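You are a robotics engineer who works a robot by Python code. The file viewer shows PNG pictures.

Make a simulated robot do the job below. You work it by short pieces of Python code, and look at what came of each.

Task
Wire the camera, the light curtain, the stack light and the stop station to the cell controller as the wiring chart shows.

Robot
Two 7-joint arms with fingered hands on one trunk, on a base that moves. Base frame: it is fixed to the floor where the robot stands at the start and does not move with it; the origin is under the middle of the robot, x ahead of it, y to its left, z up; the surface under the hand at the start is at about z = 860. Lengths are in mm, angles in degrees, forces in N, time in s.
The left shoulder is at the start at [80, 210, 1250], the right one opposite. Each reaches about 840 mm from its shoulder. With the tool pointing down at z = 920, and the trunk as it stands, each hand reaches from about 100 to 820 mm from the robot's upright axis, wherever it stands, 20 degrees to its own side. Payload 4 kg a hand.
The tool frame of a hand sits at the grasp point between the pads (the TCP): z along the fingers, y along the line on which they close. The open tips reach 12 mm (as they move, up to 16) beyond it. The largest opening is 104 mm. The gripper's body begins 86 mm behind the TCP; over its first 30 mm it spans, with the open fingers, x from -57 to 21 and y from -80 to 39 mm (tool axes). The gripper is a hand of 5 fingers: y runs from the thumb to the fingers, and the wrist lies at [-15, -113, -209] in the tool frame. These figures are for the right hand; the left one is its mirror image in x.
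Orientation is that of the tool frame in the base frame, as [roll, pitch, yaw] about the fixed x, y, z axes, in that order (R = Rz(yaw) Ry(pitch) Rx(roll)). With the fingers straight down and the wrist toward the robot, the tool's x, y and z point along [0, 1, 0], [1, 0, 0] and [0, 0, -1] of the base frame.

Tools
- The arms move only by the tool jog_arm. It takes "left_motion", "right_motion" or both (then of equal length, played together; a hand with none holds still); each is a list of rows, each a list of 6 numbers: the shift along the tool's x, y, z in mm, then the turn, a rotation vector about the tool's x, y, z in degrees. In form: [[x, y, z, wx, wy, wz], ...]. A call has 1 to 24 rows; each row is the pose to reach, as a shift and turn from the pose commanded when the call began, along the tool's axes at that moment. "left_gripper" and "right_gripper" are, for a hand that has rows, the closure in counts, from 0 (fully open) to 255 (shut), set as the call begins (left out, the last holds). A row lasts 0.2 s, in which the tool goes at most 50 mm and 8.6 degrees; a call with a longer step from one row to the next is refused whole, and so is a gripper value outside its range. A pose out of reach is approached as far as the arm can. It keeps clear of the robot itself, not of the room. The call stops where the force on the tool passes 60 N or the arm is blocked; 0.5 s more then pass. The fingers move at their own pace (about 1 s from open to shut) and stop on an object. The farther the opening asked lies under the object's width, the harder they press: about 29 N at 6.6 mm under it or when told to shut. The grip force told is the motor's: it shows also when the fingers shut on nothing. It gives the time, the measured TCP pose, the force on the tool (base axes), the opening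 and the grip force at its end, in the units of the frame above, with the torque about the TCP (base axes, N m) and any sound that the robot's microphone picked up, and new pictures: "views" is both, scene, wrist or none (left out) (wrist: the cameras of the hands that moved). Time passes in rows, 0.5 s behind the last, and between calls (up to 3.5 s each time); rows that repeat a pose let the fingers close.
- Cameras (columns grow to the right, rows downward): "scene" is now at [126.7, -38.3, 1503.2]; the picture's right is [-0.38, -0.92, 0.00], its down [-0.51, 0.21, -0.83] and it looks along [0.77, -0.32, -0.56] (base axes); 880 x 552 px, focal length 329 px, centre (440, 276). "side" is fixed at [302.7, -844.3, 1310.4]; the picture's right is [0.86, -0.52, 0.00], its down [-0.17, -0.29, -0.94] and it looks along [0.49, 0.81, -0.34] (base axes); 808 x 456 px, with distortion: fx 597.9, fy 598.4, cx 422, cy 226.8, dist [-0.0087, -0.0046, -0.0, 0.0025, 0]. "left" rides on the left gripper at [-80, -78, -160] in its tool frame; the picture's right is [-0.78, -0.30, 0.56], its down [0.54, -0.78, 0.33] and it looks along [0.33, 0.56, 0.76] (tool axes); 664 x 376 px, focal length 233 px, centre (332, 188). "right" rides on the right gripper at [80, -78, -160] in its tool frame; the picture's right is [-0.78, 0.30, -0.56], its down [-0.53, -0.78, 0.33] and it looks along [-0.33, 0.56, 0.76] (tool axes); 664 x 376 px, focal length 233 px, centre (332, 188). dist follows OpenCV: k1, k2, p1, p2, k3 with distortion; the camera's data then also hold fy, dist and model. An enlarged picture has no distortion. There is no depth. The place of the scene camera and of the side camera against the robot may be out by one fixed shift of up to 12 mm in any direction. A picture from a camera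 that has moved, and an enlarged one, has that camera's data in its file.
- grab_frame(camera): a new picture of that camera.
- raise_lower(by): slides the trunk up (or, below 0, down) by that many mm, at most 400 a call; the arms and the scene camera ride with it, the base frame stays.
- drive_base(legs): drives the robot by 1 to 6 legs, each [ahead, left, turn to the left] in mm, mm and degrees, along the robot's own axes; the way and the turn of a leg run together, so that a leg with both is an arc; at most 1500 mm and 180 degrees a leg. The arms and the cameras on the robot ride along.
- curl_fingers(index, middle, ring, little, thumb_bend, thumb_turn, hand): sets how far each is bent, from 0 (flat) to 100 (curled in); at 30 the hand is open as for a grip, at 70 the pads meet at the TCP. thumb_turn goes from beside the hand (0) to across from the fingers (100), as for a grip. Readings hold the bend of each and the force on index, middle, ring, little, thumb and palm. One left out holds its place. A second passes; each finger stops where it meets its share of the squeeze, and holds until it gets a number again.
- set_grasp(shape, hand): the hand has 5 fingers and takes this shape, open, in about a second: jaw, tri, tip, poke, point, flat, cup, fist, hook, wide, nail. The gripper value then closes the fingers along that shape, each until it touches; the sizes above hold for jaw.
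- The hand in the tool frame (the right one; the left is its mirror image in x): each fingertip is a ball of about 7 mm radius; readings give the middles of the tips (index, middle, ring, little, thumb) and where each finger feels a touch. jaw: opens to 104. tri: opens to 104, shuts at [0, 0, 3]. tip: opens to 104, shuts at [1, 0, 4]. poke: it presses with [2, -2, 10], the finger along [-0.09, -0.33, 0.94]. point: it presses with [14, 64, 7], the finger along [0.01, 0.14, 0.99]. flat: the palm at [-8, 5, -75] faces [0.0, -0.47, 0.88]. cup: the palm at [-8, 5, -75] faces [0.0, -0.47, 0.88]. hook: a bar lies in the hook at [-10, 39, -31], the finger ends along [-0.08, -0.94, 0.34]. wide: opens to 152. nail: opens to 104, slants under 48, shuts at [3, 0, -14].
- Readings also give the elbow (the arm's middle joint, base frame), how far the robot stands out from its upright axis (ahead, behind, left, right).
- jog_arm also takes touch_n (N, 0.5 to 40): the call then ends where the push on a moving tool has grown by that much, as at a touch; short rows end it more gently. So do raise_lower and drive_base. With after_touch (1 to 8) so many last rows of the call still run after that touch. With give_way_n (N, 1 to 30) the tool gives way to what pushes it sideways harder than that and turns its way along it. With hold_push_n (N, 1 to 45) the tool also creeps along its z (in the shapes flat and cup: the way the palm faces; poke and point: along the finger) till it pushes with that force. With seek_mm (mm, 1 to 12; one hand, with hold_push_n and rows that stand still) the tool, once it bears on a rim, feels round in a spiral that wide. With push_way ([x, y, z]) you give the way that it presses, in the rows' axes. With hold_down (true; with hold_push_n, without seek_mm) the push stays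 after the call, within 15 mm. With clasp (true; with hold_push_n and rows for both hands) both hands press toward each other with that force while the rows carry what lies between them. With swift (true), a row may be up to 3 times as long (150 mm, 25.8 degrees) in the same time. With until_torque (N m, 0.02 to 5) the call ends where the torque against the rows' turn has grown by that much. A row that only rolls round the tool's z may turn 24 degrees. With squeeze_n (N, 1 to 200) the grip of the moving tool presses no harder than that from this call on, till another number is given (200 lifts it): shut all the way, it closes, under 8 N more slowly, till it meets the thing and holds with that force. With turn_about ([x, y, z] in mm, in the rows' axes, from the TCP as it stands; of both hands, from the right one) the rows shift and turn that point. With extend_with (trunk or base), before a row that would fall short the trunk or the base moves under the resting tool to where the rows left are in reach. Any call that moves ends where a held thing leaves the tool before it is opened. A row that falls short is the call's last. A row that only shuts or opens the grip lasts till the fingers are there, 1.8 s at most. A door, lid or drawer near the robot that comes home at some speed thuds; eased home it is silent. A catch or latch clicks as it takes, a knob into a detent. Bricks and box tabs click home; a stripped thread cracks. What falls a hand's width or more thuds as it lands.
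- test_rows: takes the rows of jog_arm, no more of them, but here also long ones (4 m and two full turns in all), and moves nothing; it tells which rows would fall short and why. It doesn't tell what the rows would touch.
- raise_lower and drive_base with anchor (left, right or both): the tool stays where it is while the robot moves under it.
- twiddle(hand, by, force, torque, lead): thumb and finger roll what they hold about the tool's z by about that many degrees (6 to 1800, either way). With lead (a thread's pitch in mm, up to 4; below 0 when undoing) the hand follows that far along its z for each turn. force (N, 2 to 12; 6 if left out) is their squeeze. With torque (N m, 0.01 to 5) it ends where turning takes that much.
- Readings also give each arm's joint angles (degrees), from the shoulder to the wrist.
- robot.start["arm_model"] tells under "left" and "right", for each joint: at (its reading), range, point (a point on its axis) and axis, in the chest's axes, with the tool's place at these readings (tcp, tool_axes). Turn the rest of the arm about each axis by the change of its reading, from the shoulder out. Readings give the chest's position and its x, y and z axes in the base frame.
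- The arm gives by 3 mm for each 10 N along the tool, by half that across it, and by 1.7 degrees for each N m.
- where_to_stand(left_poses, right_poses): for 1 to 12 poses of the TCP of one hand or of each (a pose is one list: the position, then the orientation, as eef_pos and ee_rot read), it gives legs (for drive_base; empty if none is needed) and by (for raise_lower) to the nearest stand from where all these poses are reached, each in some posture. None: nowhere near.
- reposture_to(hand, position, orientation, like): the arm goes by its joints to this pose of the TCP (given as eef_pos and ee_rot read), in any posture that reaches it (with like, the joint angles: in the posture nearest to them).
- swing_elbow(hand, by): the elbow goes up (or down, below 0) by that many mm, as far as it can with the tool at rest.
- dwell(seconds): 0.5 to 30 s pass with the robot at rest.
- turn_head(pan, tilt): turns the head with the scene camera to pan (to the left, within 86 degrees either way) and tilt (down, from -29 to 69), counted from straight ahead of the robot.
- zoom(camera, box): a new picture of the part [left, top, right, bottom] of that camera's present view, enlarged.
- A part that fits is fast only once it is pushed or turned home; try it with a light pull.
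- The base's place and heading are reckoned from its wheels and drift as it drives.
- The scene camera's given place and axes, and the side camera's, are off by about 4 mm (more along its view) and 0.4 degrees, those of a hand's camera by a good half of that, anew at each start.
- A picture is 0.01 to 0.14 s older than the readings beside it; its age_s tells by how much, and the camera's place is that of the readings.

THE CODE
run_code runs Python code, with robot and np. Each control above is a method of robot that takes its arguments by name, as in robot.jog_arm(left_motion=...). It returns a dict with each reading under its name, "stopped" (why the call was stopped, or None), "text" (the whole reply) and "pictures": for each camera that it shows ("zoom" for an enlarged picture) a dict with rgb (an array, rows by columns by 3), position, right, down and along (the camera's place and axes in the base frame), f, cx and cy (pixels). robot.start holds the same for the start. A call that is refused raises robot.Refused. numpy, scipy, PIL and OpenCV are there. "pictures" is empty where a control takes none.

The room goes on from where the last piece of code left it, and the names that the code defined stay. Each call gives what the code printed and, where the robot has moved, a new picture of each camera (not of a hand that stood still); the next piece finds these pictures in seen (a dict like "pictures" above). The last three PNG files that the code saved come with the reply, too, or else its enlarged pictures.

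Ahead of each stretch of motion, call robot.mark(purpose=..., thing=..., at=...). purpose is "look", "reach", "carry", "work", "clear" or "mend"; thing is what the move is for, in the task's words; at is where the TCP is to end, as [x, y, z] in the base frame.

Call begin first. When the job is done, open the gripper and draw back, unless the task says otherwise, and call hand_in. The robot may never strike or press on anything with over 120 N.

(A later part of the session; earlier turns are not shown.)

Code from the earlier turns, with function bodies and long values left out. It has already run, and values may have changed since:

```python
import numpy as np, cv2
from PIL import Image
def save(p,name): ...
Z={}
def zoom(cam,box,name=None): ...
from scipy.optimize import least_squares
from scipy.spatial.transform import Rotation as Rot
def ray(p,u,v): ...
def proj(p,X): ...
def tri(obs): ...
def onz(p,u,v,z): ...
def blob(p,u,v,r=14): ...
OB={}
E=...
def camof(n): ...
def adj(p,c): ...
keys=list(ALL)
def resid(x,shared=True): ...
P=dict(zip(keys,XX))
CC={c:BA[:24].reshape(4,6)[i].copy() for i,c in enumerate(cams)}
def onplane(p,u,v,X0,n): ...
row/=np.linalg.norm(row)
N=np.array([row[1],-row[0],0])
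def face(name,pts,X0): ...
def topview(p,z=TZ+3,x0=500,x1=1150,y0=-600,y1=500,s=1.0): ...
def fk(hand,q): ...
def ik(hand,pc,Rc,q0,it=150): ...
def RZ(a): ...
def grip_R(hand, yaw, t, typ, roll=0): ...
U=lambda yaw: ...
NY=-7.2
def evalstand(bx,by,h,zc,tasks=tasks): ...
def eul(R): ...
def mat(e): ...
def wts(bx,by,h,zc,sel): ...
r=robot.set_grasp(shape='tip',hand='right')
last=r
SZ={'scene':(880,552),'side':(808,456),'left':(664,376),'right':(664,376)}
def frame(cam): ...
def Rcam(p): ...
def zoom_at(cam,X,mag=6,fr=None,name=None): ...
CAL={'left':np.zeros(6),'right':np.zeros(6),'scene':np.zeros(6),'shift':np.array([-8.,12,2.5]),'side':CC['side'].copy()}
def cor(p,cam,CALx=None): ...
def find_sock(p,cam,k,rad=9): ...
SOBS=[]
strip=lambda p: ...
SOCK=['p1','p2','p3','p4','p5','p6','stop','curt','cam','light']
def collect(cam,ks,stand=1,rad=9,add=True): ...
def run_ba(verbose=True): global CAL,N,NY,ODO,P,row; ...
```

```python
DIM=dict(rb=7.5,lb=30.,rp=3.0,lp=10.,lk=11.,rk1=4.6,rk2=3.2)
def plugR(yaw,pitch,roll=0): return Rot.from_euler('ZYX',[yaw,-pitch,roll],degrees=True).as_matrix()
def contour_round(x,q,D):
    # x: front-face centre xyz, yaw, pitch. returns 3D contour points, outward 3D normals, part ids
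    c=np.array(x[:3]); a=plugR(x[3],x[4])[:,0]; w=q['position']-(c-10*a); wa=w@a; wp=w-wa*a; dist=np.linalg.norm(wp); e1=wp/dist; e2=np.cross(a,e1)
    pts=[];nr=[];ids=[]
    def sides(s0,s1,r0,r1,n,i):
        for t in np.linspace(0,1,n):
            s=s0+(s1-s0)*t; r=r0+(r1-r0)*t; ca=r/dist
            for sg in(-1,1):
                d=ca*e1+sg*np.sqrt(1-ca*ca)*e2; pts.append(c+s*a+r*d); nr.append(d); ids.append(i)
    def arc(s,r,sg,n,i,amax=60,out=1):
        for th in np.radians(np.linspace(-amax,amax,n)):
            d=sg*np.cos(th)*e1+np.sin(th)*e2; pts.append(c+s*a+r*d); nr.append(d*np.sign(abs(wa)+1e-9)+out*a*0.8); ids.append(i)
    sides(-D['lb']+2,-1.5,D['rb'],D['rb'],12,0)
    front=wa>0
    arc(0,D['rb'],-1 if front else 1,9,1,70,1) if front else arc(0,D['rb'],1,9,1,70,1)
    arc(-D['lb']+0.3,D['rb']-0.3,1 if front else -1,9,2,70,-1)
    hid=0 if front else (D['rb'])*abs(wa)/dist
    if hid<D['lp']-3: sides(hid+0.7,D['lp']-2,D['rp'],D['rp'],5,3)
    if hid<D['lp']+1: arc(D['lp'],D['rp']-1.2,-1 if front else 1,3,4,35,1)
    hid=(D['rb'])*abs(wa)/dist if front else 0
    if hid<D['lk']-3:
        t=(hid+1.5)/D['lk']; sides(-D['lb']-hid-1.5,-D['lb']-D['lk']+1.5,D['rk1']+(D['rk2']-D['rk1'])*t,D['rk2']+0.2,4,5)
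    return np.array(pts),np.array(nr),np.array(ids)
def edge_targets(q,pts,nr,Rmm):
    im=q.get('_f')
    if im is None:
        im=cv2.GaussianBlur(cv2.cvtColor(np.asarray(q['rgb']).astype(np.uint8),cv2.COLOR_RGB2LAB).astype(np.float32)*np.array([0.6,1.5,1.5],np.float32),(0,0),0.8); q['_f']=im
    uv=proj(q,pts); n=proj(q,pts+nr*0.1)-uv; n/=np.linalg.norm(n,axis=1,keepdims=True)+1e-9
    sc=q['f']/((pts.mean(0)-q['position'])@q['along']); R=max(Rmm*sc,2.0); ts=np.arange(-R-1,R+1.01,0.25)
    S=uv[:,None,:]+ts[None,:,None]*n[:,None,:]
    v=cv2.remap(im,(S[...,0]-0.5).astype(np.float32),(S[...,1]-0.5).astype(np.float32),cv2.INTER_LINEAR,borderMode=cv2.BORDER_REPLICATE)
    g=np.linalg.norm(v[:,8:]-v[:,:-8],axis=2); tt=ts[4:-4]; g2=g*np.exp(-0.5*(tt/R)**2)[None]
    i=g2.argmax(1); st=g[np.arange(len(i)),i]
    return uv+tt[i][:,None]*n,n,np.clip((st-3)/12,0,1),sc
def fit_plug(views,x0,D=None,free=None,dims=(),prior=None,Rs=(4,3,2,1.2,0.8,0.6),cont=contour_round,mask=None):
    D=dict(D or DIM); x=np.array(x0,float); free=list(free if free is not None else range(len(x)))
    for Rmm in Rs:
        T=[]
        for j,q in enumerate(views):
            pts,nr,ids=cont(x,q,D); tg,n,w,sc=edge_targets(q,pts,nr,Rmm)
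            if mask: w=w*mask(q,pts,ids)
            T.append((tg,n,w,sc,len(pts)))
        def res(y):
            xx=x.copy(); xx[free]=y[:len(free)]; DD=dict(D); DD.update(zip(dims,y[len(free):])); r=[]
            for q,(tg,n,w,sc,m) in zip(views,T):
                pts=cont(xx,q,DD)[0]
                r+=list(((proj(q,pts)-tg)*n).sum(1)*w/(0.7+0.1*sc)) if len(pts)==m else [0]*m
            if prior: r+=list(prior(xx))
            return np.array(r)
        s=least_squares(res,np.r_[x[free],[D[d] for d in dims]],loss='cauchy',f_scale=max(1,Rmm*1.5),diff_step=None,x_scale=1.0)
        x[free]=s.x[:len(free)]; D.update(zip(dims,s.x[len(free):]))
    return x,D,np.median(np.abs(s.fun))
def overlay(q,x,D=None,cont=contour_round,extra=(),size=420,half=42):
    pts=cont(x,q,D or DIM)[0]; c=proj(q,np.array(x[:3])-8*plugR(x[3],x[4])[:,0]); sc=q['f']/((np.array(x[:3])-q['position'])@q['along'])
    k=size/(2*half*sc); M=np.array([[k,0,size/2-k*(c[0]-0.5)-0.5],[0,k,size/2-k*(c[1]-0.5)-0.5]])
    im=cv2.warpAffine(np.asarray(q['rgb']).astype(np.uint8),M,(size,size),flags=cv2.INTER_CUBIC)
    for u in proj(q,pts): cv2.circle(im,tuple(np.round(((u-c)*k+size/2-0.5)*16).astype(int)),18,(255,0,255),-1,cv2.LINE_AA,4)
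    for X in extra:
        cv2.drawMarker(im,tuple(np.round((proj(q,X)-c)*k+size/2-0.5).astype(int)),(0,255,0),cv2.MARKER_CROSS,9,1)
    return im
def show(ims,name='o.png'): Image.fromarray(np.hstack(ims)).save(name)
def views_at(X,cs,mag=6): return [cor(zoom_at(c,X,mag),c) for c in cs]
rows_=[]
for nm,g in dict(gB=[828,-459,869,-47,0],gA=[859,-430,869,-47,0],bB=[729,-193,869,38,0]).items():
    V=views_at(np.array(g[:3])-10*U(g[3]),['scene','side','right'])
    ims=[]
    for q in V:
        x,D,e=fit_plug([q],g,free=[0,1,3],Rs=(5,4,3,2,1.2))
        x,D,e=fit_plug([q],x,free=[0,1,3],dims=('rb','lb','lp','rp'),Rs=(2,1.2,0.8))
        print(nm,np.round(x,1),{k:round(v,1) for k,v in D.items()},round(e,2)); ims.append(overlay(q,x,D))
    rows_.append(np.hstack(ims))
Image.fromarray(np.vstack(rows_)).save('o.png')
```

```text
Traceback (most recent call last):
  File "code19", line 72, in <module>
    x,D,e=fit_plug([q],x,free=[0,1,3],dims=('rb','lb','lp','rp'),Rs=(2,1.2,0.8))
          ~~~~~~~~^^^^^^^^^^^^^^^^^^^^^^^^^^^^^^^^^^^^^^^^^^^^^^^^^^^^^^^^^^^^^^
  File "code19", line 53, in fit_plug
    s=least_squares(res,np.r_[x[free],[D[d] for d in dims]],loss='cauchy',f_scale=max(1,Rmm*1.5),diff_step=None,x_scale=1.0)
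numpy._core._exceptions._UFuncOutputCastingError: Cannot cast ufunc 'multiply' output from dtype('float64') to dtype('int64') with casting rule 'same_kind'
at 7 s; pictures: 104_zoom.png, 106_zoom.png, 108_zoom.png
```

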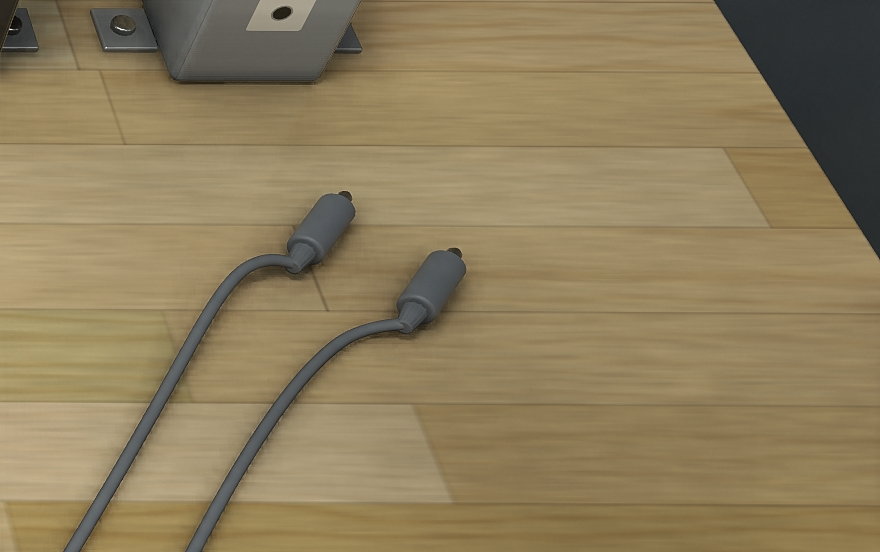

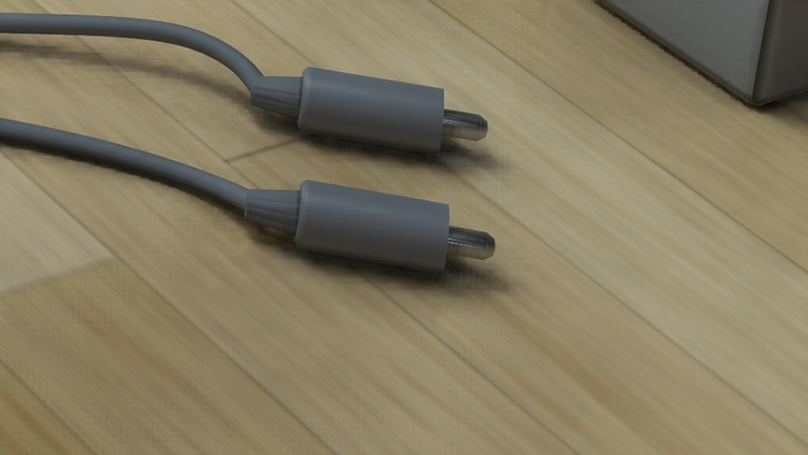

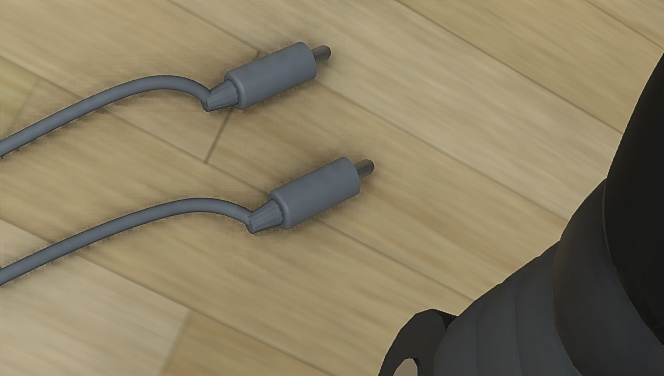

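```python
def contour_round(x,q,D):
    c=np.array(x[:3]); a=plugR(x[3],x[4])[:,0]; w=q['position']-(c-10*a); wa=w@a; wp=w-wa*a; dist=np.linalg.norm(wp); e1=wp/dist; e2=np.cross(a,e1)
    pts=[];nr=[];ids=[]
    def sides(s0,s1,r0,r1,n,i,lo=-99,hi=99):
        for t in np.linspace(0,1,n):
            s=s0+(s1-s0)*t; r=r0+(r1-r0)*t; ca=r/dist
            for sg in(-1,1):
                d=ca*e1+sg*np.sqrt(1-ca*ca)*e2; pts.append(c+s*a+r*d); nr.append(d); ids.append(i if lo<s<hi else -1)
    def arc(s,r,n,i,amax,out):
        sg=-1 if wa*out>0 else 1
        for th in np.radians(np.linspace(-amax,amax,n)):
            d=sg*np.cos(th)*e1+np.sin(th)*e2; pts.append(c+s*a+r*d); nr.append(out*a+0.3*d); ids.append(i)
    sides(-D['lb']+2,-1.5,D['rb'],D['rb'],12,0)
    arc(0,D['rb']-0.1,9,1,65,1); arc(-D['lb']+0.3,D['rb']-0.5,9,2,65,-1)
    hid=D['rb']*abs(wa)/dist
    sides(1,D['lp']-2,D['rp'],D['rp'],6,3,lo=(hid+0.3 if wa<0 else -99))
    arc(D['lp'],D['rp']-1.2,3,4 if (wa>0 or hid<D['lp']+1) else -1,35,1)
    sides(-D['lb']-1.5,-D['lb']-D['lk']+1.5,D['rk1']-0.2,D['rk2']+0.2,5,5,hi=(-D['lb']-hid-0.5 if wa>0 else 99))
    return np.array(pts),np.array(nr),np.array(ids)
def fit_plug(views,x0,D=None,free=None,dims=(),prior=None,Rs=(4,3,2,1.2,0.8,0.6),cont=None,mask=None):
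    cont=cont or contour_round
    D=dict(D or DIM); x=np.array(x0,float); free=list(free if free is not None else range(len(x)))
    for Rmm in Rs:
        T=[]
        for j,q in enumerate(views):
            pts,nr,ids=cont(x,q,D); tg,n,w,sc=edge_targets(q,pts,nr,Rmm); w=w*(ids>=0)
            if mask: w=w*mask(q,pts,ids)
            T.append((tg,n,w,sc))
        y0=np.r_[x[free],[D[d] for d in dims]]
        def res(y):
            y=y+y0; xx=x.copy(); xx[free]=y[:len(free)]; DD=dict(D); DD.update(zip(dims,y[len(free):])); r=[]
            for q,(tg,n,w,sc) in zip(views,T):
                r+=list(((proj(q,cont(xx,q,DD)[0])-tg)*n).sum(1)*w/(0.7+0.1*sc))
            if prior: r+=list(prior(xx))
            return np.array(r+list(y-y0)*0+list((y-y0)*0.02),float)
        s=least_squares(res,np.zeros(len(y0)),loss='cauchy',f_scale=max(1,Rmm*1.5),max_nfev=25); y=s.x+y0
        x[free]=y[:len(free)]; D.update(zip(dims,y[len(free):]))
    f=np.abs(s.fun); return x,D,np.median(f[f>1e-6])
def overlay(q,x,D=None,cont=None,extra=(),size=420,half=42):
    cont=cont or contour_round
    pts,_,ids=cont(x,q,D or DIM); pts=pts[ids>=0]; c=proj(q,np.array(x[:3])-8*plugR(x[3],x[4])[:,0]); sc=q['f']/((np.array(x[:3])-q['position'])@q['along'])
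    k=size/(2*half*sc); M=np.array([[k,0,size/2-k*(c[0]-0.5)-0.5],[0,k,size/2-k*(c[1]-0.5)-0.5]])
    im=cv2.warpAffine(np.asarray(q['rgb']).astype(np.uint8),M,(size,size),flags=cv2.INTER_CUBIC)
    for u in proj(q,pts): cv2.circle(im,tuple(int(t) for t in np.round(((u-c)*k+size/2-0.5)*16)),18,(255,0,255),-1,cv2.LINE_AA,4)
    for X in extra:
        cv2.drawMarker(im,tuple(int(t) for t in np.round((proj(q,X)-c)*k+size/2-0.5)),(0,255,0),cv2.MARKER_CROSS,9,1)
    return im
rows_=[]
for nm,g in dict(gB=[828,-459,869,-47,0],gA=[859,-430,869,-47,0],bB=[729,-193,869,38,0]).items():
    V=views_at(np.array(g[:3])-10*U(g[3]),['scene','side','right'])
    ims=[]
    for q in V:
        x,D,e=fit_plug([q],g,free=[0,1,3],Rs=(5,4,3,2,1.2))
        x,D,e=fit_plug([q],x,free=[0,1,3],dims=('rb','lb','lp','rp'),Rs=(2,1.2,0.8))
        print(nm,np.round(x,1),{k:round(float(v),1) for k,v in D.items()},round(e,2)); ims.append(overlay(q,x,D))
    rows_.append(np.hstack(ims))
Image.fromarray(np.vstack(rows_)).save('o.png')
```

```text
gB [ 825.7 -456.4  869.   -49.1    0. ] {'rb': 6.7, 'lb': 33.0, 'rp': -1.6, 'lp': 13.0, 'lk': 11.0, 'rk1': 4.6, 'rk2': 3.2} 0.2
gB [ 824.7 -458.5  869.   -47.7    0. ] {'rb': 7.0, 'lb': 27.7, 'rp': 2.7, 'lp': 9.1, 'lk': 11.0, 'rk1': 4.6, 'rk2': 3.2} 0.24
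gB [ 826.9 -456.5  869.   -48.8    0. ] {'rb': 6.7, 'lb': 31.9, 'rp': 2.6, 'lp': 9.0, 'lk': 11.0, 'rk1': 4.6, 'rk2': 3.2} 0.13
gA [ 856.7 -429.3  869.   -49.5    0. ] {'rb': 6.6, 'lb': 34.0, 'rp': -1.9, 'lp': 13.0, 'lk': 11.0, 'rk1': 4.6, 'rk2': 3.2} 0.18
gA [ 855.2 -431.3  869.   -43.2    0. ] {'rb': 7.8, 'lb': 29.9, 'rp': 2.7, 'lp': 9.4, 'lk': 11.0, 'rk1': 4.6, 'rk2': 3.2} 0.34
gA [ 857.8 -429.3  869.   -48.8    0. ] {'rb': 6.7, 'lb': 30.5, 'rp': 2.7, 'lp': 9.0, 'lk': 11.0, 'rk1': 4.6, 'rk2': 3.2} 0.16
bB [ 727.  -194.1  869.    41.     0. ] {'rb': 6.7, 'lb': 28.4, 'rp': 2.1, 'lp': 8.8, 'lk': 11.0, 'rk1': 4.6, 'rk2': 3.2} 0.24
bB [ 726.3 -196.4  869.    39.2    0. ] {'rb': 6.8, 'lb': 27.0, 'rp': 4.1, 'lp': 6.0, 'lk': 11.0, 'rk1': 4.6, 'rk2': 3.2} 0.25
bB [ 728.1 -195.2  869.    39.7    0. ] {'rb': 7.3, 'lb': 27.9, 'rp': 2.4, 'lp': 8.9, 'lk': 11.0, 'rk1': 4.6, 'rk2': 3.2} 0.45
at 7 s; pictures: o.png
```

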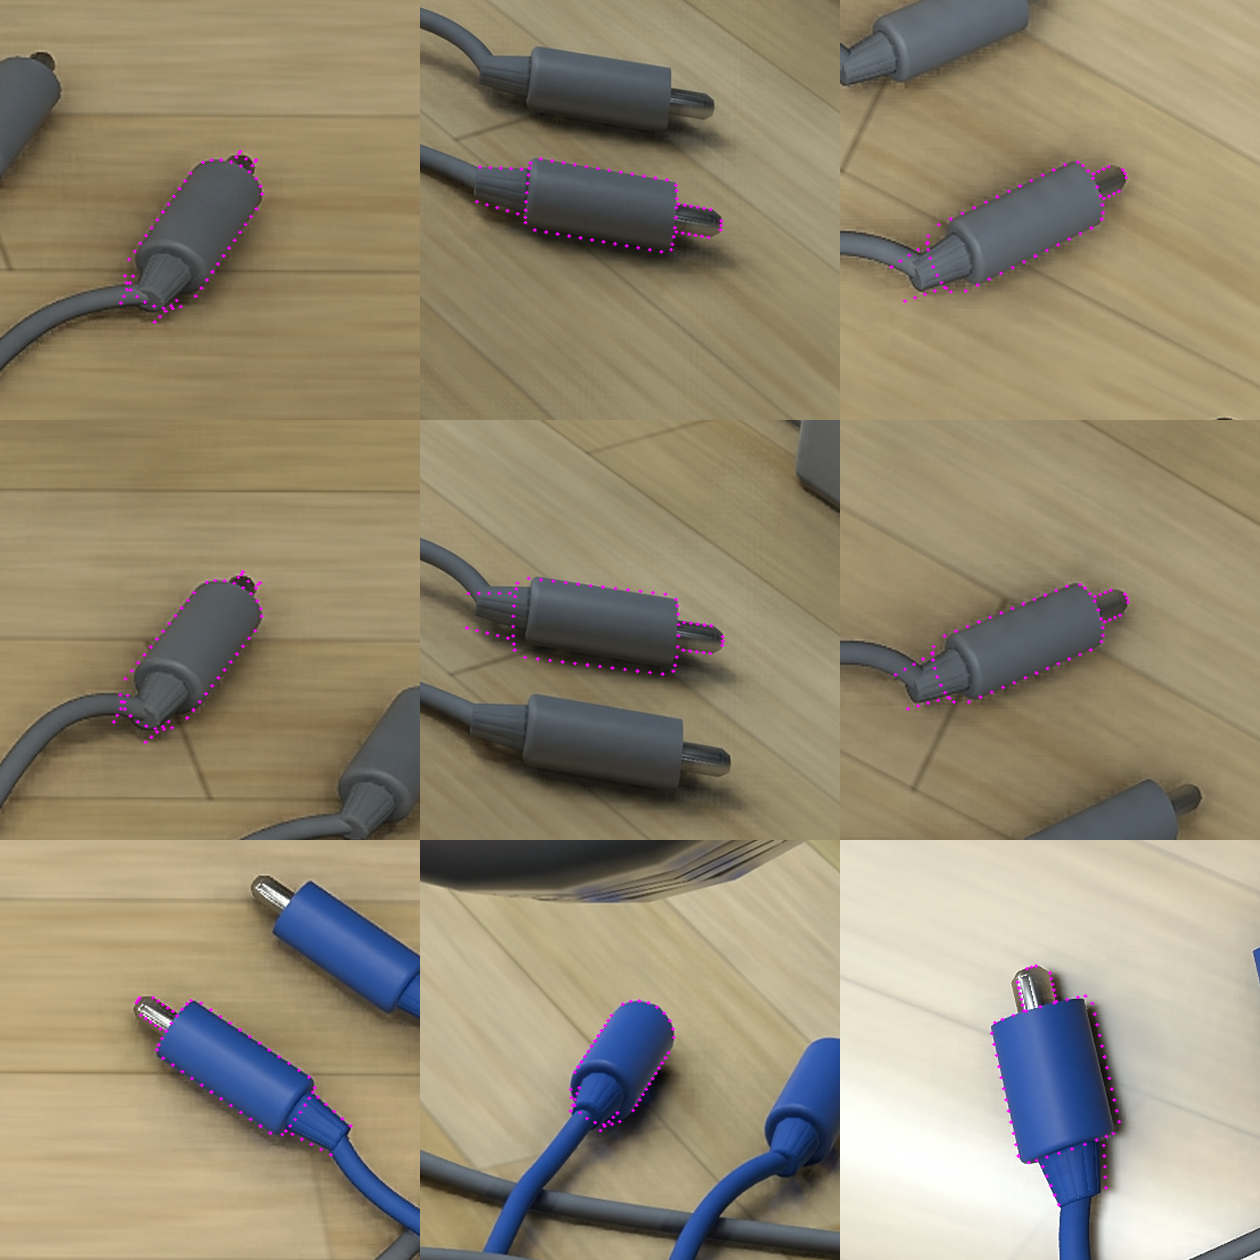

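```python
DIM.update(rb=6.7,lb=27.7,rp=2.75,lp=9.1,lk=9.8,rk1=4.1,rk2=2.8)
from scipy.interpolate import CubicSpline, PchipInterpolator
from scipy.spatial.transform import Slerp
def pose(h,r=None):
    r=r or last; return np.array(r[h+'_eef_pos'],float),mat(r[h+'_ee_rot'])
def torows(h,poses):
    p0,R0=pose(h)
    return [[round(float(v),3) for v in np.r_[R0.T@(p-p0),np.degrees(Rot.from_matrix(R0.T@R).as_rotvec())]] for p,R in poses]
def path(h,way,vmax=40,wmax=7,n=None,start=None):
    W=[start or pose(h)]+[(np.array(p,float),R) for p,R in way]
    d=[max(np.linalg.norm(b[0]-a[0])/vmax,np.degrees((Rot.from_matrix(a[1].T@b[1])).magnitude())/wmax,1e-3) for a,b in zip(W,W[1:])]
    s=np.r_[0,np.cumsum(d)]; ps=PchipInterpolator(s,np.array([w[0] for w in W])); sl=Slerp(s,Rot.from_matrix([w[1] for w in W]))
    ss=np.linspace(0,s[-1],400); pp=ps(ss); rr=sl(ss)
    c=np.r_[0,np.cumsum(np.maximum(np.linalg.norm(np.diff(pp,axis=0),axis=1)/vmax,np.degrees((rr[:-1].inv()*rr[1:]).magnitude())/wmax)+1e-9)]
    n=n or int(np.ceil(c[-1]+2)); t=(np.arange(n)+0.5); v=np.minimum(1,np.minimum(t,n-t)/2.5); u=np.cumsum(v)/v.sum()*c[-1]
    si=np.clip(np.interp(u,c,ss),0,s[-1])
    return [(ps(x),sl(x).as_matrix()) for x in si]
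def brief(r,hs):
    for h in hs:
        print(h,'t',r['t'],'stop',r['stopped'],'pos',r[h+'_eef_pos'],'rot',r[h+'_ee_rot'],'F',r[h+'_contact_force'],'T',r[h+'_ft_torque'],'gap',r[h+'_finger_gap'],'grip',r[h+'_grip_force'])
        print('   q',r[h+'_joint angles'],'elbow',r[h+'_elbow'],'tips',r[h+'_fingertips'][0],r[h+'_fingertips'][4],'ff',r[h+'_finger forces'],'chest',r['chest position'])
    std=set(robot.start.keys())
    for l in r['text'].split('\n'):
        if l.split(':')[0] not in std: print('   >',l)
def jog(h,poses,grip=None,quiet=False,**kw):
    global last
    a={h+'_motion':torows(h,poses)}
    if grip is not None: a[h+'_gripper']=int(grip)
    last=robot.jog_arm(**a,**kw)
    if not quiet: brief(last,[h])
    return last
def test(h,poses): print(robot.test_rows(**{h+'_motion':torows(h,poses)})['text'])
def counts(gap): return int(round(255*(1-gap/104)))
def find_plug(g,cs=('scene','side'),z=None,Rs=(5,4,3,2,1.2,0.8),cont=None,D=None):
    V=views_at(np.array(g[:3])-10*U(g[3]),cs); xs=[];ims=[]
    for c,q in zip(cs,V):
        x,_,e=fit_plug([q],g,D=D,free=[0,1,3],Rs=Rs,cont=cont); xs.append(x); ims.append(overlay(q,x,D=D,cont=cont)); print(c,np.round(x,1),round(e,2))
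    show(ims); return xs,V
xs,V=find_plug([727.3,-195,868.5,40,0],('scene','side','right'),Rs=(2,1.2,0.8))
x,_,e=fit_plug(V,np.mean(xs,0),free=[0,1,2,3],Rs=(2,1.2,0.8)); print('joint',np.round(x,1),e)
TZ=861.8; TL=51
def pick_pose(h,x,typ='L',t=TL,back=15,mid=(0,0,5),dz=0,zc=None):
    R=grip_R(h,x[3],t,typ); c=np.array(x[:3])-back*U(x[3]); c[2]=(zc or TZ+7.2)+dz
    return c-R@np.array(mid),R
bB=x.copy()
pp,Rp=pick_pose('left',bB)
pa=path('left',[(pp+[0,0,70]-15*U(40),Rp),(pp+[0,0,25],Rp)]); print(len(pa),pp)
test('left',pa+[(pp,Rp)])
```

```text
scene [ 727.1 -194.   868.5   42.     0. ] 0.27
side [ 727.  -195.7  868.5   38.6    0. ] 0.27
right [ 727.8 -194.8  868.5   39.8    0. ] 0.46
joint [ 727.7 -194.8  868.2   39.6    0. ] 0.6172097524184038
17 [ 713.14184984 -206.82379216  872.14660196]
every row is in reach
left fingertips at the last pose, as now bent (base frame): [[751.0, -251.0, 870.0], [688.0, -224.0, 909.0], [688.0, -218.0, 926.0], [689.0, -216.0, 939.0], [677.0, -159.0, 871.0]]
at 7 s; pictures: scene, side, o.png
```

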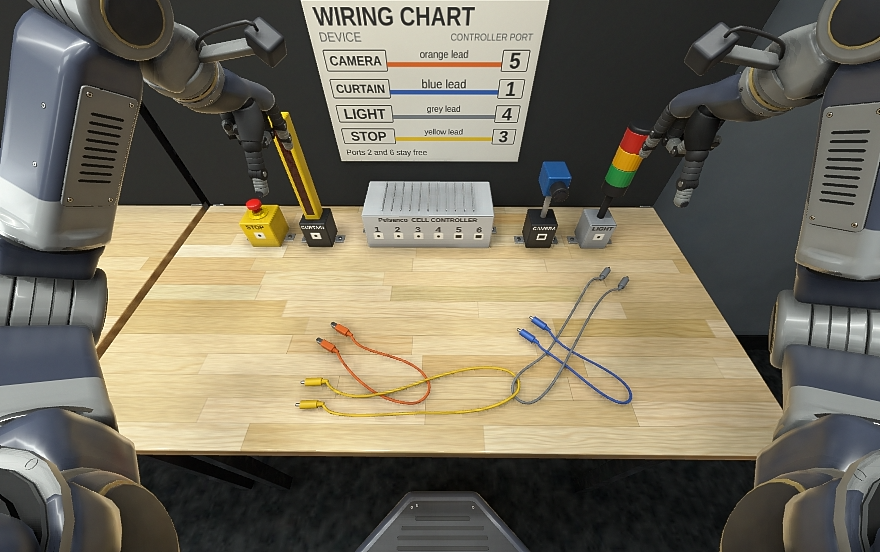

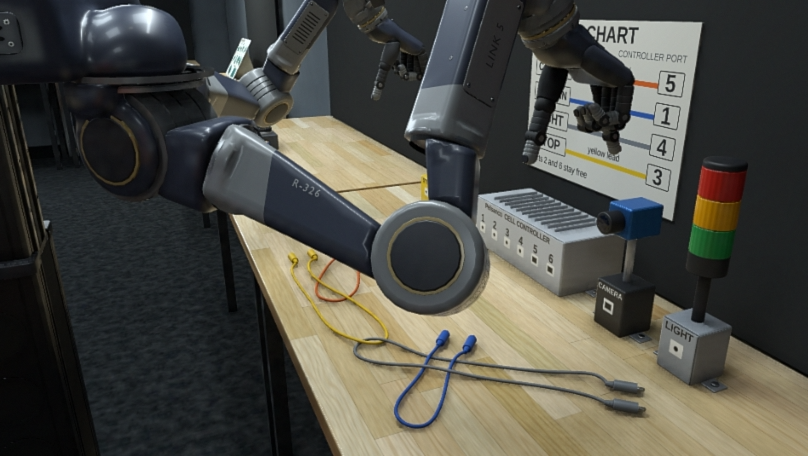

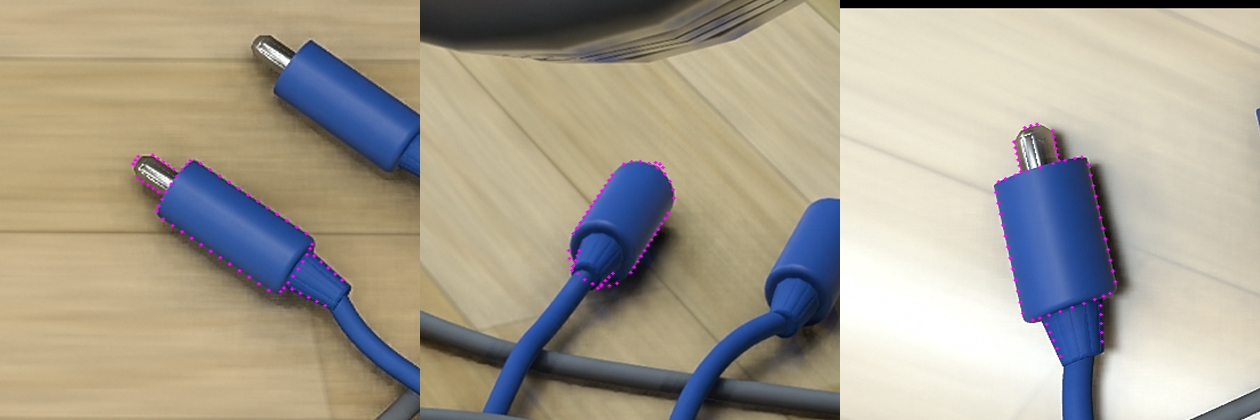

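```python
robot.mark(purpose='reach',thing='blue lead, first plug',at=pp.round().tolist())
jog('left',pa,grip=counts(26))
print(last['left_fingertips'],last['left_bend'])
```

```text
left t 11.9 stop None pos [715.0, -206.3, 896.1] rot [-179.7, -51.0, 39.2] F [-0.1, -0.6, -0.9] T [-0.01, -0.03, 0.0] gap 25.8 grip 0.1
   q [-34.7, 85.4, -116.8, 73.9, 39.2, -92.8, 59.8] elbow [657.1, 15.0, 1177.0] tips [0.3, 19.7, 3.8] [0.8, -20.8, 3.4] ff [0.0, 0.0, 0.0, 0.0, 0.0, 0.1] chest [316.6, 0.8, 1193.1]
   > left joints allow a turn about the tool's z of: [120.0, -80.0]
[[0.3, 19.7, 3.8], [9.5, -3.7, -47.4], [24.6, -6.8, -55.5], [35.8, -8.3, -62.0], [0.8, -20.8, 3.4]] [60.0, 93.0, 95.0, 96.0, 61.0, 100.0]
at 12 s; pictures: scene, left, side
```

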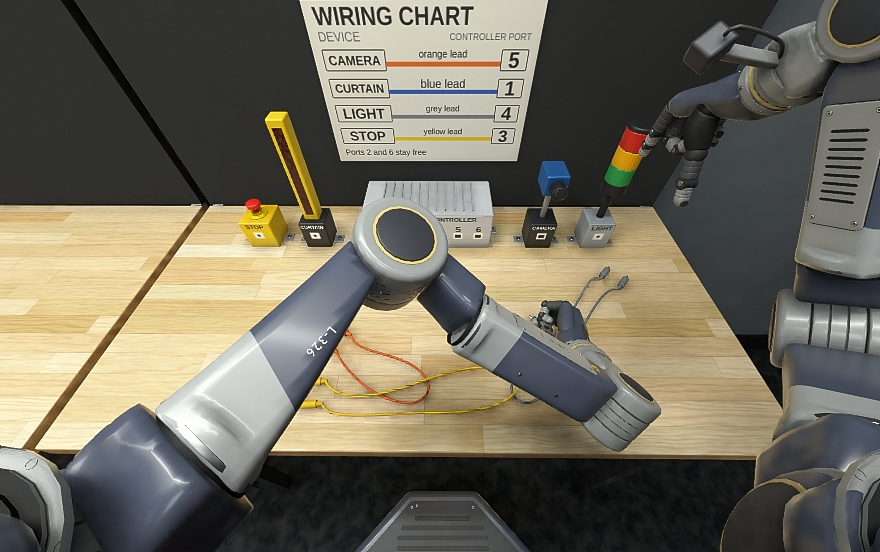

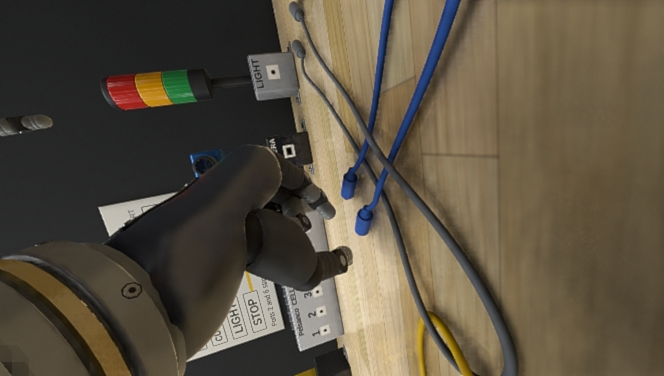

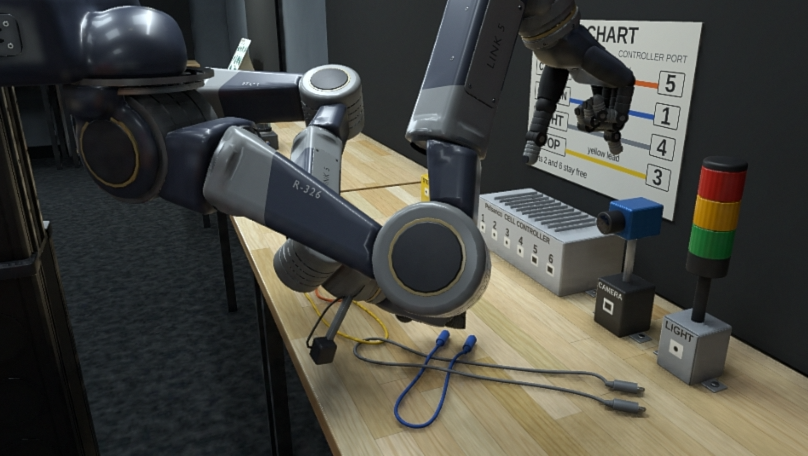

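```python
def tips(h,r=None):
    r=r or last; p,R=pose(h,r); return p+np.array(r[h+'_fingertips'])@R.T
def draw_tips(q,h,im=None,rad=7):
    im=np.asarray(q['rgb']).astype(np.uint8).copy() if im is None else im
    for T in tips(h)[[0,4]]:
        u=proj(q,T); sc=q['f']/((T-q['position'])@q['along']); cv2.circle(im,(int(u[0]),int(u[1])),int(rad*sc),(0,255,0),1,cv2.LINE_AA)
    return im
collect('left',SOCK,rad=12)
q=cor(zoom_at('left',pose('left')[0]-[0,0,12],4),'left')
im=draw_tips(q,'left')
for u in proj(q,contour_round(bB,q,DIM)[0]): cv2.circle(im,(int(u[0]),int(u[1])),1,(255,0,255),-1)
Image.fromarray(cv2.resize(im,None,fx=1.6,fy=1.6,interpolation=cv2.INTER_CUBIC)).save('h1.png')
q2=cor(zoom_at('right',pose('left')[0]-[0,0,0],3.5),'right')
Image.fromarray(cv2.resize(draw_tips(q2,'left'),None,fx=1.6,fy=1.6,interpolation=cv2.INTER_CUBIC)).save('h2.png')
print(tips('left')[[0,4]])
```

```text
left p1 area 37 off(left,up) [-3.1  1.3]
left p2 area 36 off(left,up) [-2.7  1.4]
left p3 area 35 off(left,up) [-2.4  1.5]
left p4 none
left p5 none
left p6 none
left cam area 121 off(left,up) [-1.3  2.5]
left light area 36 off(left,up) [-1.5  2.9]
[[ 729.93515804 -219.51433461  893.87684564]
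 [ 704.21488538 -188.23288824  894.65059483]]
at 12 s; pictures: h1.png, h2.png
```

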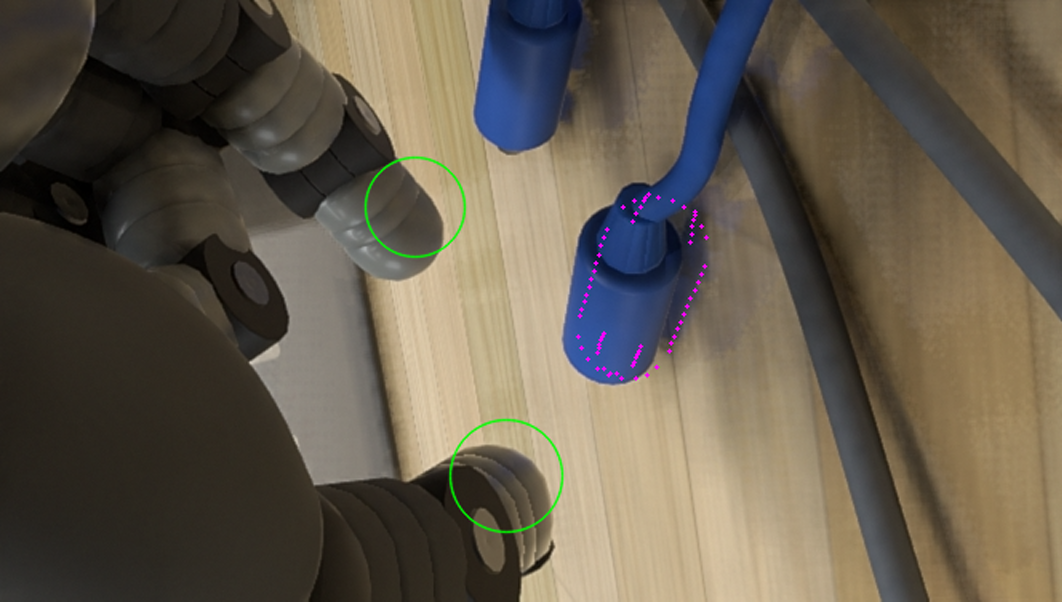

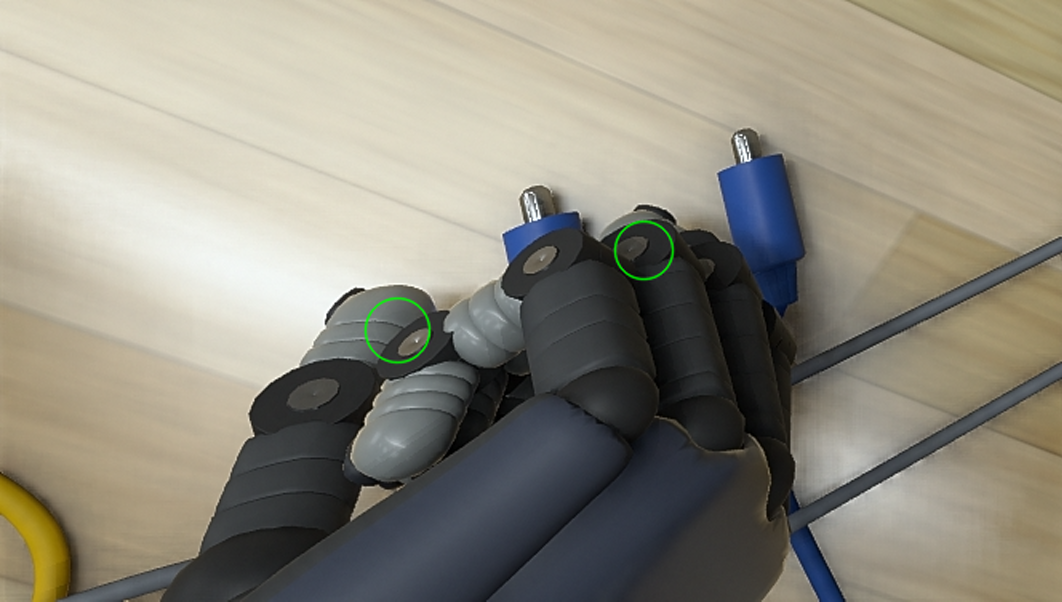

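```python
def raw_of(q,cam):
    # undo cor for a hand/scene camera (small corrections)
    R=Rcam(q); c=np.r_[R@CAL[cam][:3],R@CAL[cam][3:]]
    if cam=='scene': c[:3]+=CAL['shift']
    return strip({a:b for a,b in adj(q,-c).items() if a!='_f'})
def shift_fit(q,x,D=None,cont=None,Rs=(5,4,3,2,1.2,0.8)):
    # move the model across the line of sight only
    d=np.array(x[:3])-q['position']; d/=np.linalg.norm(d); x0=np.array(x,float)
    return fit_plug([q],x,D=D,cont=cont,free=[0,1,2],Rs=Rs,prior=lambda y:[(y[:3]-x0[:3])@d*30])
xl,_,e=shift_fit(q,bB); print(np.round(xl-bB,2),e); show([overlay(q,xl)])
TOBS=[]  # (cam, raw camera, 3D point from readings, u, v, sigma mm)
TOBS.append(('left',raw_of(q,'left'),tips('left')[0],395/1.6,232/1.6,0.8))
keys.append('bB_c'); P['bB_c']=bB[:3]-14*U(bB[3])
for c,qq,xx in [('scene',V[0],xs[0]),('right',V[2],xs[2]),('left',q,xl)]:
    u=proj(qq,xx[:3]-14*U(xx[3])); SOBS.append((1,c,raw_of(qq,c),'bB_c',u[0],u[1]))
def run_ba(verbose=True,pe=1.0):
    global P,CAL,row,N,NY,ODO
    ks=[k for k in keys if sum(o[3]==k for o in SOBS)>=2]
    cur=max(o[0] for o in SOBS)
    vk=lambda o:(o[1],)+tuple(np.round(np.array(o[2]['position'])/4).astype(int))
    vs=[]; vi=[]
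    for o in SOBS:
        for j,(c,pp_) in enumerate(vs):
            if c==o[1] and np.linalg.norm(pp_-o[2]['position'])<3: vi.append(j); break
        else: vs.append((o[1],np.array(o[2]['position']))); vi.append(len(vs)-1)
    nv=len(vs); o1=27+3*cur; o2=o1+6*nv
    def unpack(x):
        C={'left':x[0:6],'right':x[6:12],'scene':x[12:18],'shift':x[18:21],'side':x[21:27].copy()}
        C['side'][:3]+=x[18:21]
        return C,x[27:o1].reshape(-1,3),x[o1:o2].reshape(-1,6),x[o2:].reshape(-1,3)
    c0=np.array([800.,0,0])
    arr=lambda f:np.array([f(o) for o in SOBS])
    ST=arr(lambda o:o[0]); KI=arr(lambda o:ks.index(o[3])); UV=arr(lambda o:o[4:6]); POS=arr(lambda o:o[2]['position']); RC=arr(lambda o:Rcam(o[2]))
    F=arr(lambda o:o[2]['f']); CXY=arr(lambda o:[o[2]['cx'],o[2]['cy']]); CM=[o[1] for o in SOBS]; vi=np.array(vi)
    issock=arr(lambda o:o[3] in SOCK); fine=arr(lambda o:o[3].endswith('_c'))
    def res(x):
        C,od,ve,X=unpack(x); odd=np.vstack([od,np.zeros(3)])[ST]
        Xk=Rot.from_euler('z',odd[:,2:3],degrees=True).apply(X[KI]-c0)+c0+odd*[1,1,0]
        cc=np.array([C[c] for c in CM]); side=np.array([c=='side' for c in CM])[:,None]; scn=np.array([c=='scene' for c in CM])[:,None]
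        dp=np.where(side,cc[:,:3],np.einsum('nij,nj->ni',RC,cc[:,:3]))+scn*C['shift']+ve[vi,:3]
        dr=np.where(side,cc[:,3:],np.einsum('nij,nj->ni',RC,cc[:,3:]))+ve[vi,3:]
        d=np.einsum('nji,nj->ni',RC,Rot.from_rotvec(np.radians(dr)).inv().apply(Xk-POS-dp))
        uv=CXY+F[:,None]*d[:,:2]/d[:,2:]
        s=np.where(issock,0.12*F/d[:,2]+0.3,np.where(fine,0.4*F/d[:,2],2.5))
        r=list(((uv-UV)/s[:,None]).ravel())
        for cam,p,Xt,u,v,sg in TOBS:
            qq=cor(p,cam,C); r+=list((proj(qq,Xt)-[u,v])/(sg*qq['f']/((Xt-qq['position'])@qq['along'])))
        for i in(0,6): r+=list(x[i:i+3]/[1.6,1.6,2.5])+list(x[i+3:i+6]/0.2)
        r+=list(x[12:15]/[2.5,2.5,4.5])+list(x[15:18]/0.3)+list(x[18:21]/8)+list(x[21:24]/3)+list(x[24:27]/0.3)
        r+=list((od/[10,10,1]).ravel())+list((ve/(np.array([0.6,0.6,0.6,0.1,0.1,0.1])*pe)).ravel())
        zs=X[:10,2]; r+=list((zs-zs.mean())/0.1)
        return np.array(r)
    x0=np.r_[np.zeros(o2),np.array([P[k] for k in ks]).ravel()]
    s=least_squares(res,x0)
    C,od,ve,X=unpack(s.x); ODO=od
    o=od[0]; Ri=RZ(-o[2]); sp=adj(robot.start['pictures']['side'],C['side'])
    pos=Ri@(sp['position']-c0-[o[0],o[1],0])+c0
    C['side']=np.r_[pos-robot.start['pictures']['side']['position'],np.degrees(Rot.from_matrix(Ri@Rot.from_rotvec(np.radians(C['side'][3:])).as_matrix()).as_rotvec())]
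    CAL=C; P.update(dict(zip(ks,X)))
    row=P['p1']-P['p6']; row[2]=0; row/=np.linalg.norm(row); N=np.array([row[1],-row[0],0]); NY=np.degrees(np.arctan2(N[1],N[0]))
    if verbose:
        print('cost',round(s.cost,1),'n',len(SOBS),'odo',np.round(od,2),'NY',round(NY,2))
        for c in C: print(c,np.round(C[c],2))
        for (c,pp_),v in zip(vs,ve): print('  view',c,np.round(pp_),np.round(v,2))
        for k in SOCK+[k for k in ks if k.endswith('_c')]: print(k,np.round(P[k],1),end='; ')
        print()
run_ba()
```

```text
[1.   0.13 3.04 0.   0.  ] 0.7498112819207472
cost 12.7 n 112 odo [[-0.78 -0.37  0.06]] NY -7.37
left [ 2.53  0.48 -1.12 -0.02  0.03  0.07]
right [ 1.66  0.13  1.66  0.1  -0.15  0.03]
scene [ 0.42  0.2  -6.09 -0.02 -0.02  0.04]
shift [-5.42  8.5  -0.92]
side [-4.76  9.02 -0.79 -0.06 -0.05 -0.24]
  view scene [ 127.  -38. 1503.] [-0.23  0.29  0.14 -0.02  0.    0.03]
  view side [ 303. -844. 1310.] [ 0.03 -0.02  0.01 -0.01 -0.01 -0.02]
  view right [ 436. -223. 1378.] [ 0.07  0.12 -0.22  0.02  0.04  0.05]
  view left [ 463.  164. 1375.] [ 0.13 -0.4   0.11 -0.06 -0.04 -0.01]
  view scene [ 434.  -11. 1421.] [ 0.17 -0.23 -0.15  0.02  0.01 -0.03]
  view left [ 793.  111. 1320.] [-0.14  0.24 -0.08  0.02  0.04  0.06]
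  view right [ 721. -270. 1321.] [-0.   -0.35  0.28  0.01 -0.04 -0.03]
  view left [ 530. -258.  935.] [-0.03  0.33 -0.07  0.08 -0.01 -0.02]
p1 [993.5  71.7 900.2]; p2 [987.6  26.  900.2]; p3 [981.7 -19.7 900.2]; p4 [975.8 -65.4 900.2]; p5 [ 969.9 -111.1  900.2]; p6 [ 964.  -156.8  900.2]; stop [1028.9  344.8  900.2]; curt [1012.2  215.8  900.2]; cam [ 945.3 -300.9  900.2]; light [ 928.5 -430.1  900.2]; bB_c [ 716.7 -205.8  868.1];
at 12 s; pictures: o.png
```

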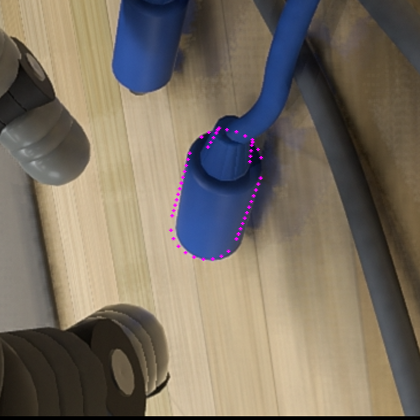

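```python
def mid(h): return tips(h)[[0,4]].mean(0)
def descend(h,cxy,R,zexp,below=3,touch=2.0):
    p,R0=pose(h); m=mid(h); off=R0.T@(m-p); sl=Slerp([0,1],Rot.from_matrix([R0,R]))
    z1=zexp+4; n=max(2,int(np.ceil((m[2]-z1)/5))); ps=[]
    for i in range(1,n+1):
        f=min(1,i/max(1,n-2)); Ri=sl(f).as_matrix()
        ps.append((np.r_[m[:2]+(np.array(cxy[:2])-m[:2])*f,m[2]+(z1-m[2])*i/n]-Ri@off,Ri))
    for z in np.arange(z1-0.8,zexp-below-0.01,-0.8): ps.append((np.r_[cxy[:2],z]-R@off,R))
    r=jog(h,ps,touch_n=touch); print('tips',np.round(tips(h)[[0,4]],1)); return r
descend('left',P['bB_c']-1*U(39.6),grip_R('left',39.6,TL,'L'),868.3)
q=cor(zoom_at('left',pose('left')[0],5),'left')
Image.fromarray(cv2.resize(draw_tips(q,'left'),None,fx=1.6,fy=1.6,interpolation=cv2.INTER_CUBIC)).save('h1.png')
```

```text
left t 15.3 stop stopped in row 13 (left hand): the force on the tool changed by as much as was asked; the commanded pose now lies on the row's line, as far along as the tool got pos [712.6, -208.1, 870.9] rot [179.3, -51.0, 40.2] F [0.9, 1.3, 0.1] T [-0.01, 0.03, 0.02] gap 29.7 grip 0.0
   q [-36.2, 81.7, -117.8, 70.5, 36.7, -91.5, 61.4] elbow [648.8, 15.6, 1160.0] tips [0.3, 19.7, 3.8] [0.5, -20.4, 1.9] ff [0.0, 0.0, 0.0, 0.0, 0.6, 0.0] chest [316.6, 0.9, 1193.1]
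   > left_touch: [-, -, -, -, [-4.1, -23.9, 12.7]]
   > left joints allow a turn about the tool's z of: [120.0, -70.0]
   > stopped in row 13 (left hand): the force on the tool changed by as much as was asked; the commanded pose now lies on the row's line, as far along as the tool got
tips [[ 727.6 -221.3  868.9]
 [ 701.  -191.3  869.9]]
at 15 s; pictures: scene, left, side, h1.png
```

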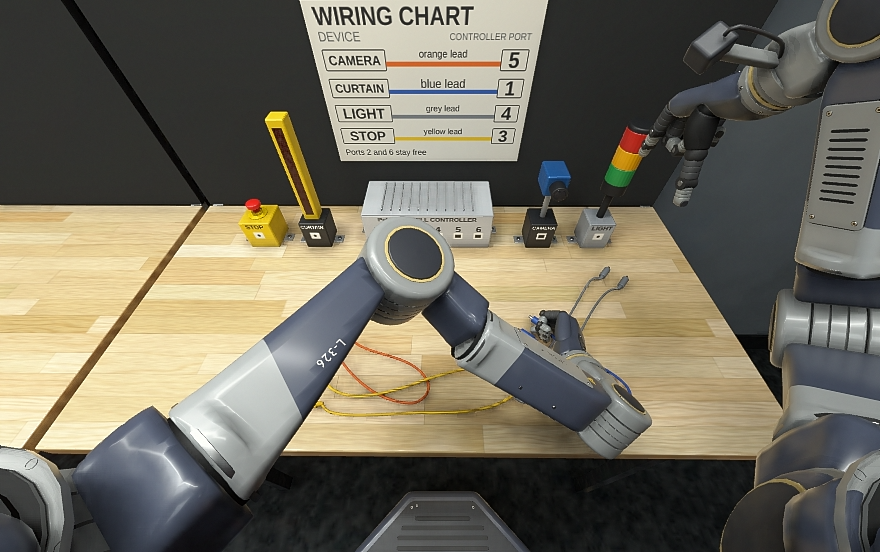

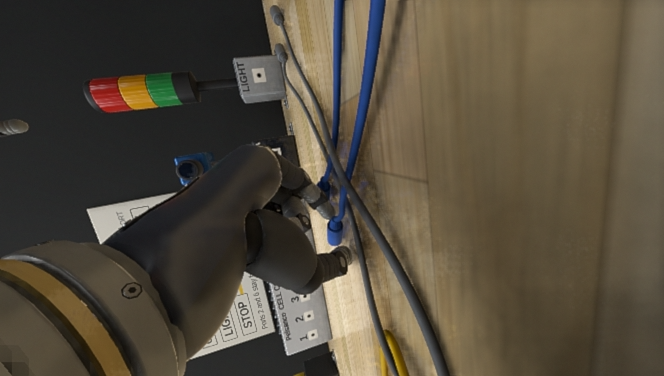

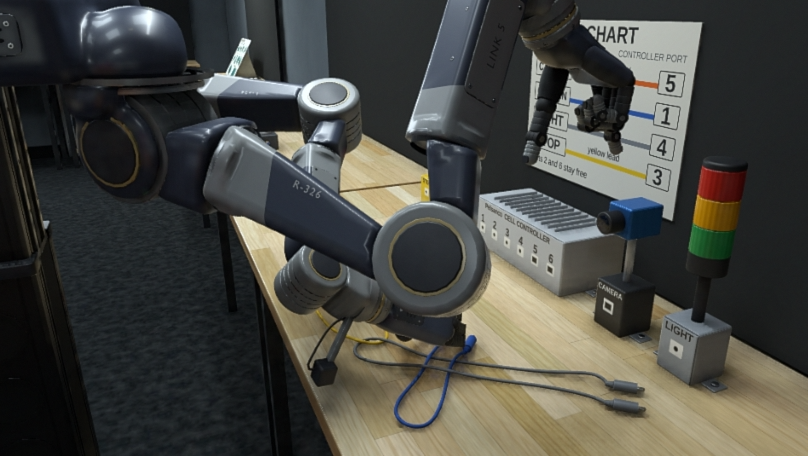

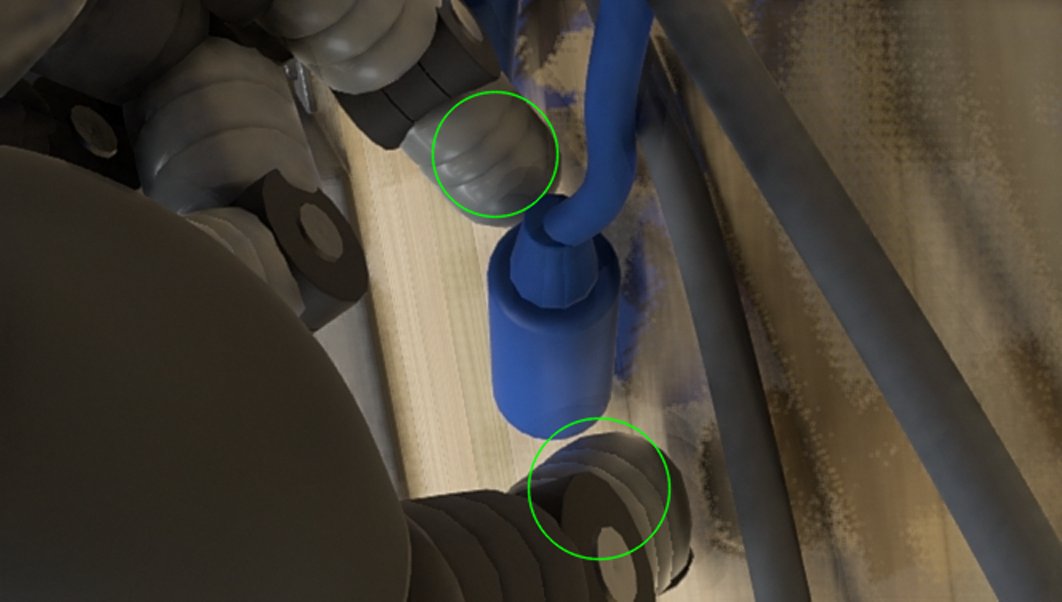

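```python
def rot_about(p,R,c,axis,deg):
    Q=Rot.from_rotvec(np.array(axis,float)*np.radians(deg)).as_matrix(); return c+Q@(p-c),Q@R
p,R=pose('left'); T=tips('left'); c=mid('left')+0.7*(T[4]-mid('left'))
p1,R1=rot_about(p,R,c,U(39.6),2.0); p1=p1+0.8*U(39.6)
print(np.round(p1+np.array(last['left_fingertips'])[[0,4]]@R1.T,1))
jog('left',[(p1,R1)]*4,grip=255)
print(np.round(tips('left')[[0,4]],1))
q=cor(zoom_at('left',pose('left')[0],5),'left')
Image.fromarray(cv2.resize(draw_tips(q,'left'),None,fx=1.6,fy=1.6,interpolation=cv2.INTER_CUBIC)).save('h1.png')
```

```text
[[ 728.2 -220.7  867.7]
 [ 701.6 -190.8  870.1]]
left t 16.6 stop None pos [713.6, -209.8, 872.1] rot [-177.7, -51.1, 37.8] F [0.7, -1.1, 3.1] T [-0.04, -0.08, 0.01] gap 3.0 grip 19.8
   q [-36.2, 81.9, -117.1, 69.6, 38.0, -91.0, 58.9] elbow [647.2, 13.2, 1156.7] tips [-0.7, 12.3, 6.0] [-0.7, -13.3, 2.8] ff [6.4, 0.0, 0.0, 0.0, 2.6, 0.0] chest [316.3, 0.7, 1193.1]
   > left_mean force: [0.56, -1.31, 3.17]
   > left_touch: [[-2.0, 11.7, 9.8], -, -, -, [0.1, -5.7, 4.6]]
   > right_mean force: [-0.01, 0.22, 0.37]
   > left joints allow a turn about the tool's z of: [110.0, -70.0]
[[ 724.6 -216.5  867.5]
 [ 706.4 -198.4  870.1]]
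at 17 s; pictures: scene, left, side, h1.png
```

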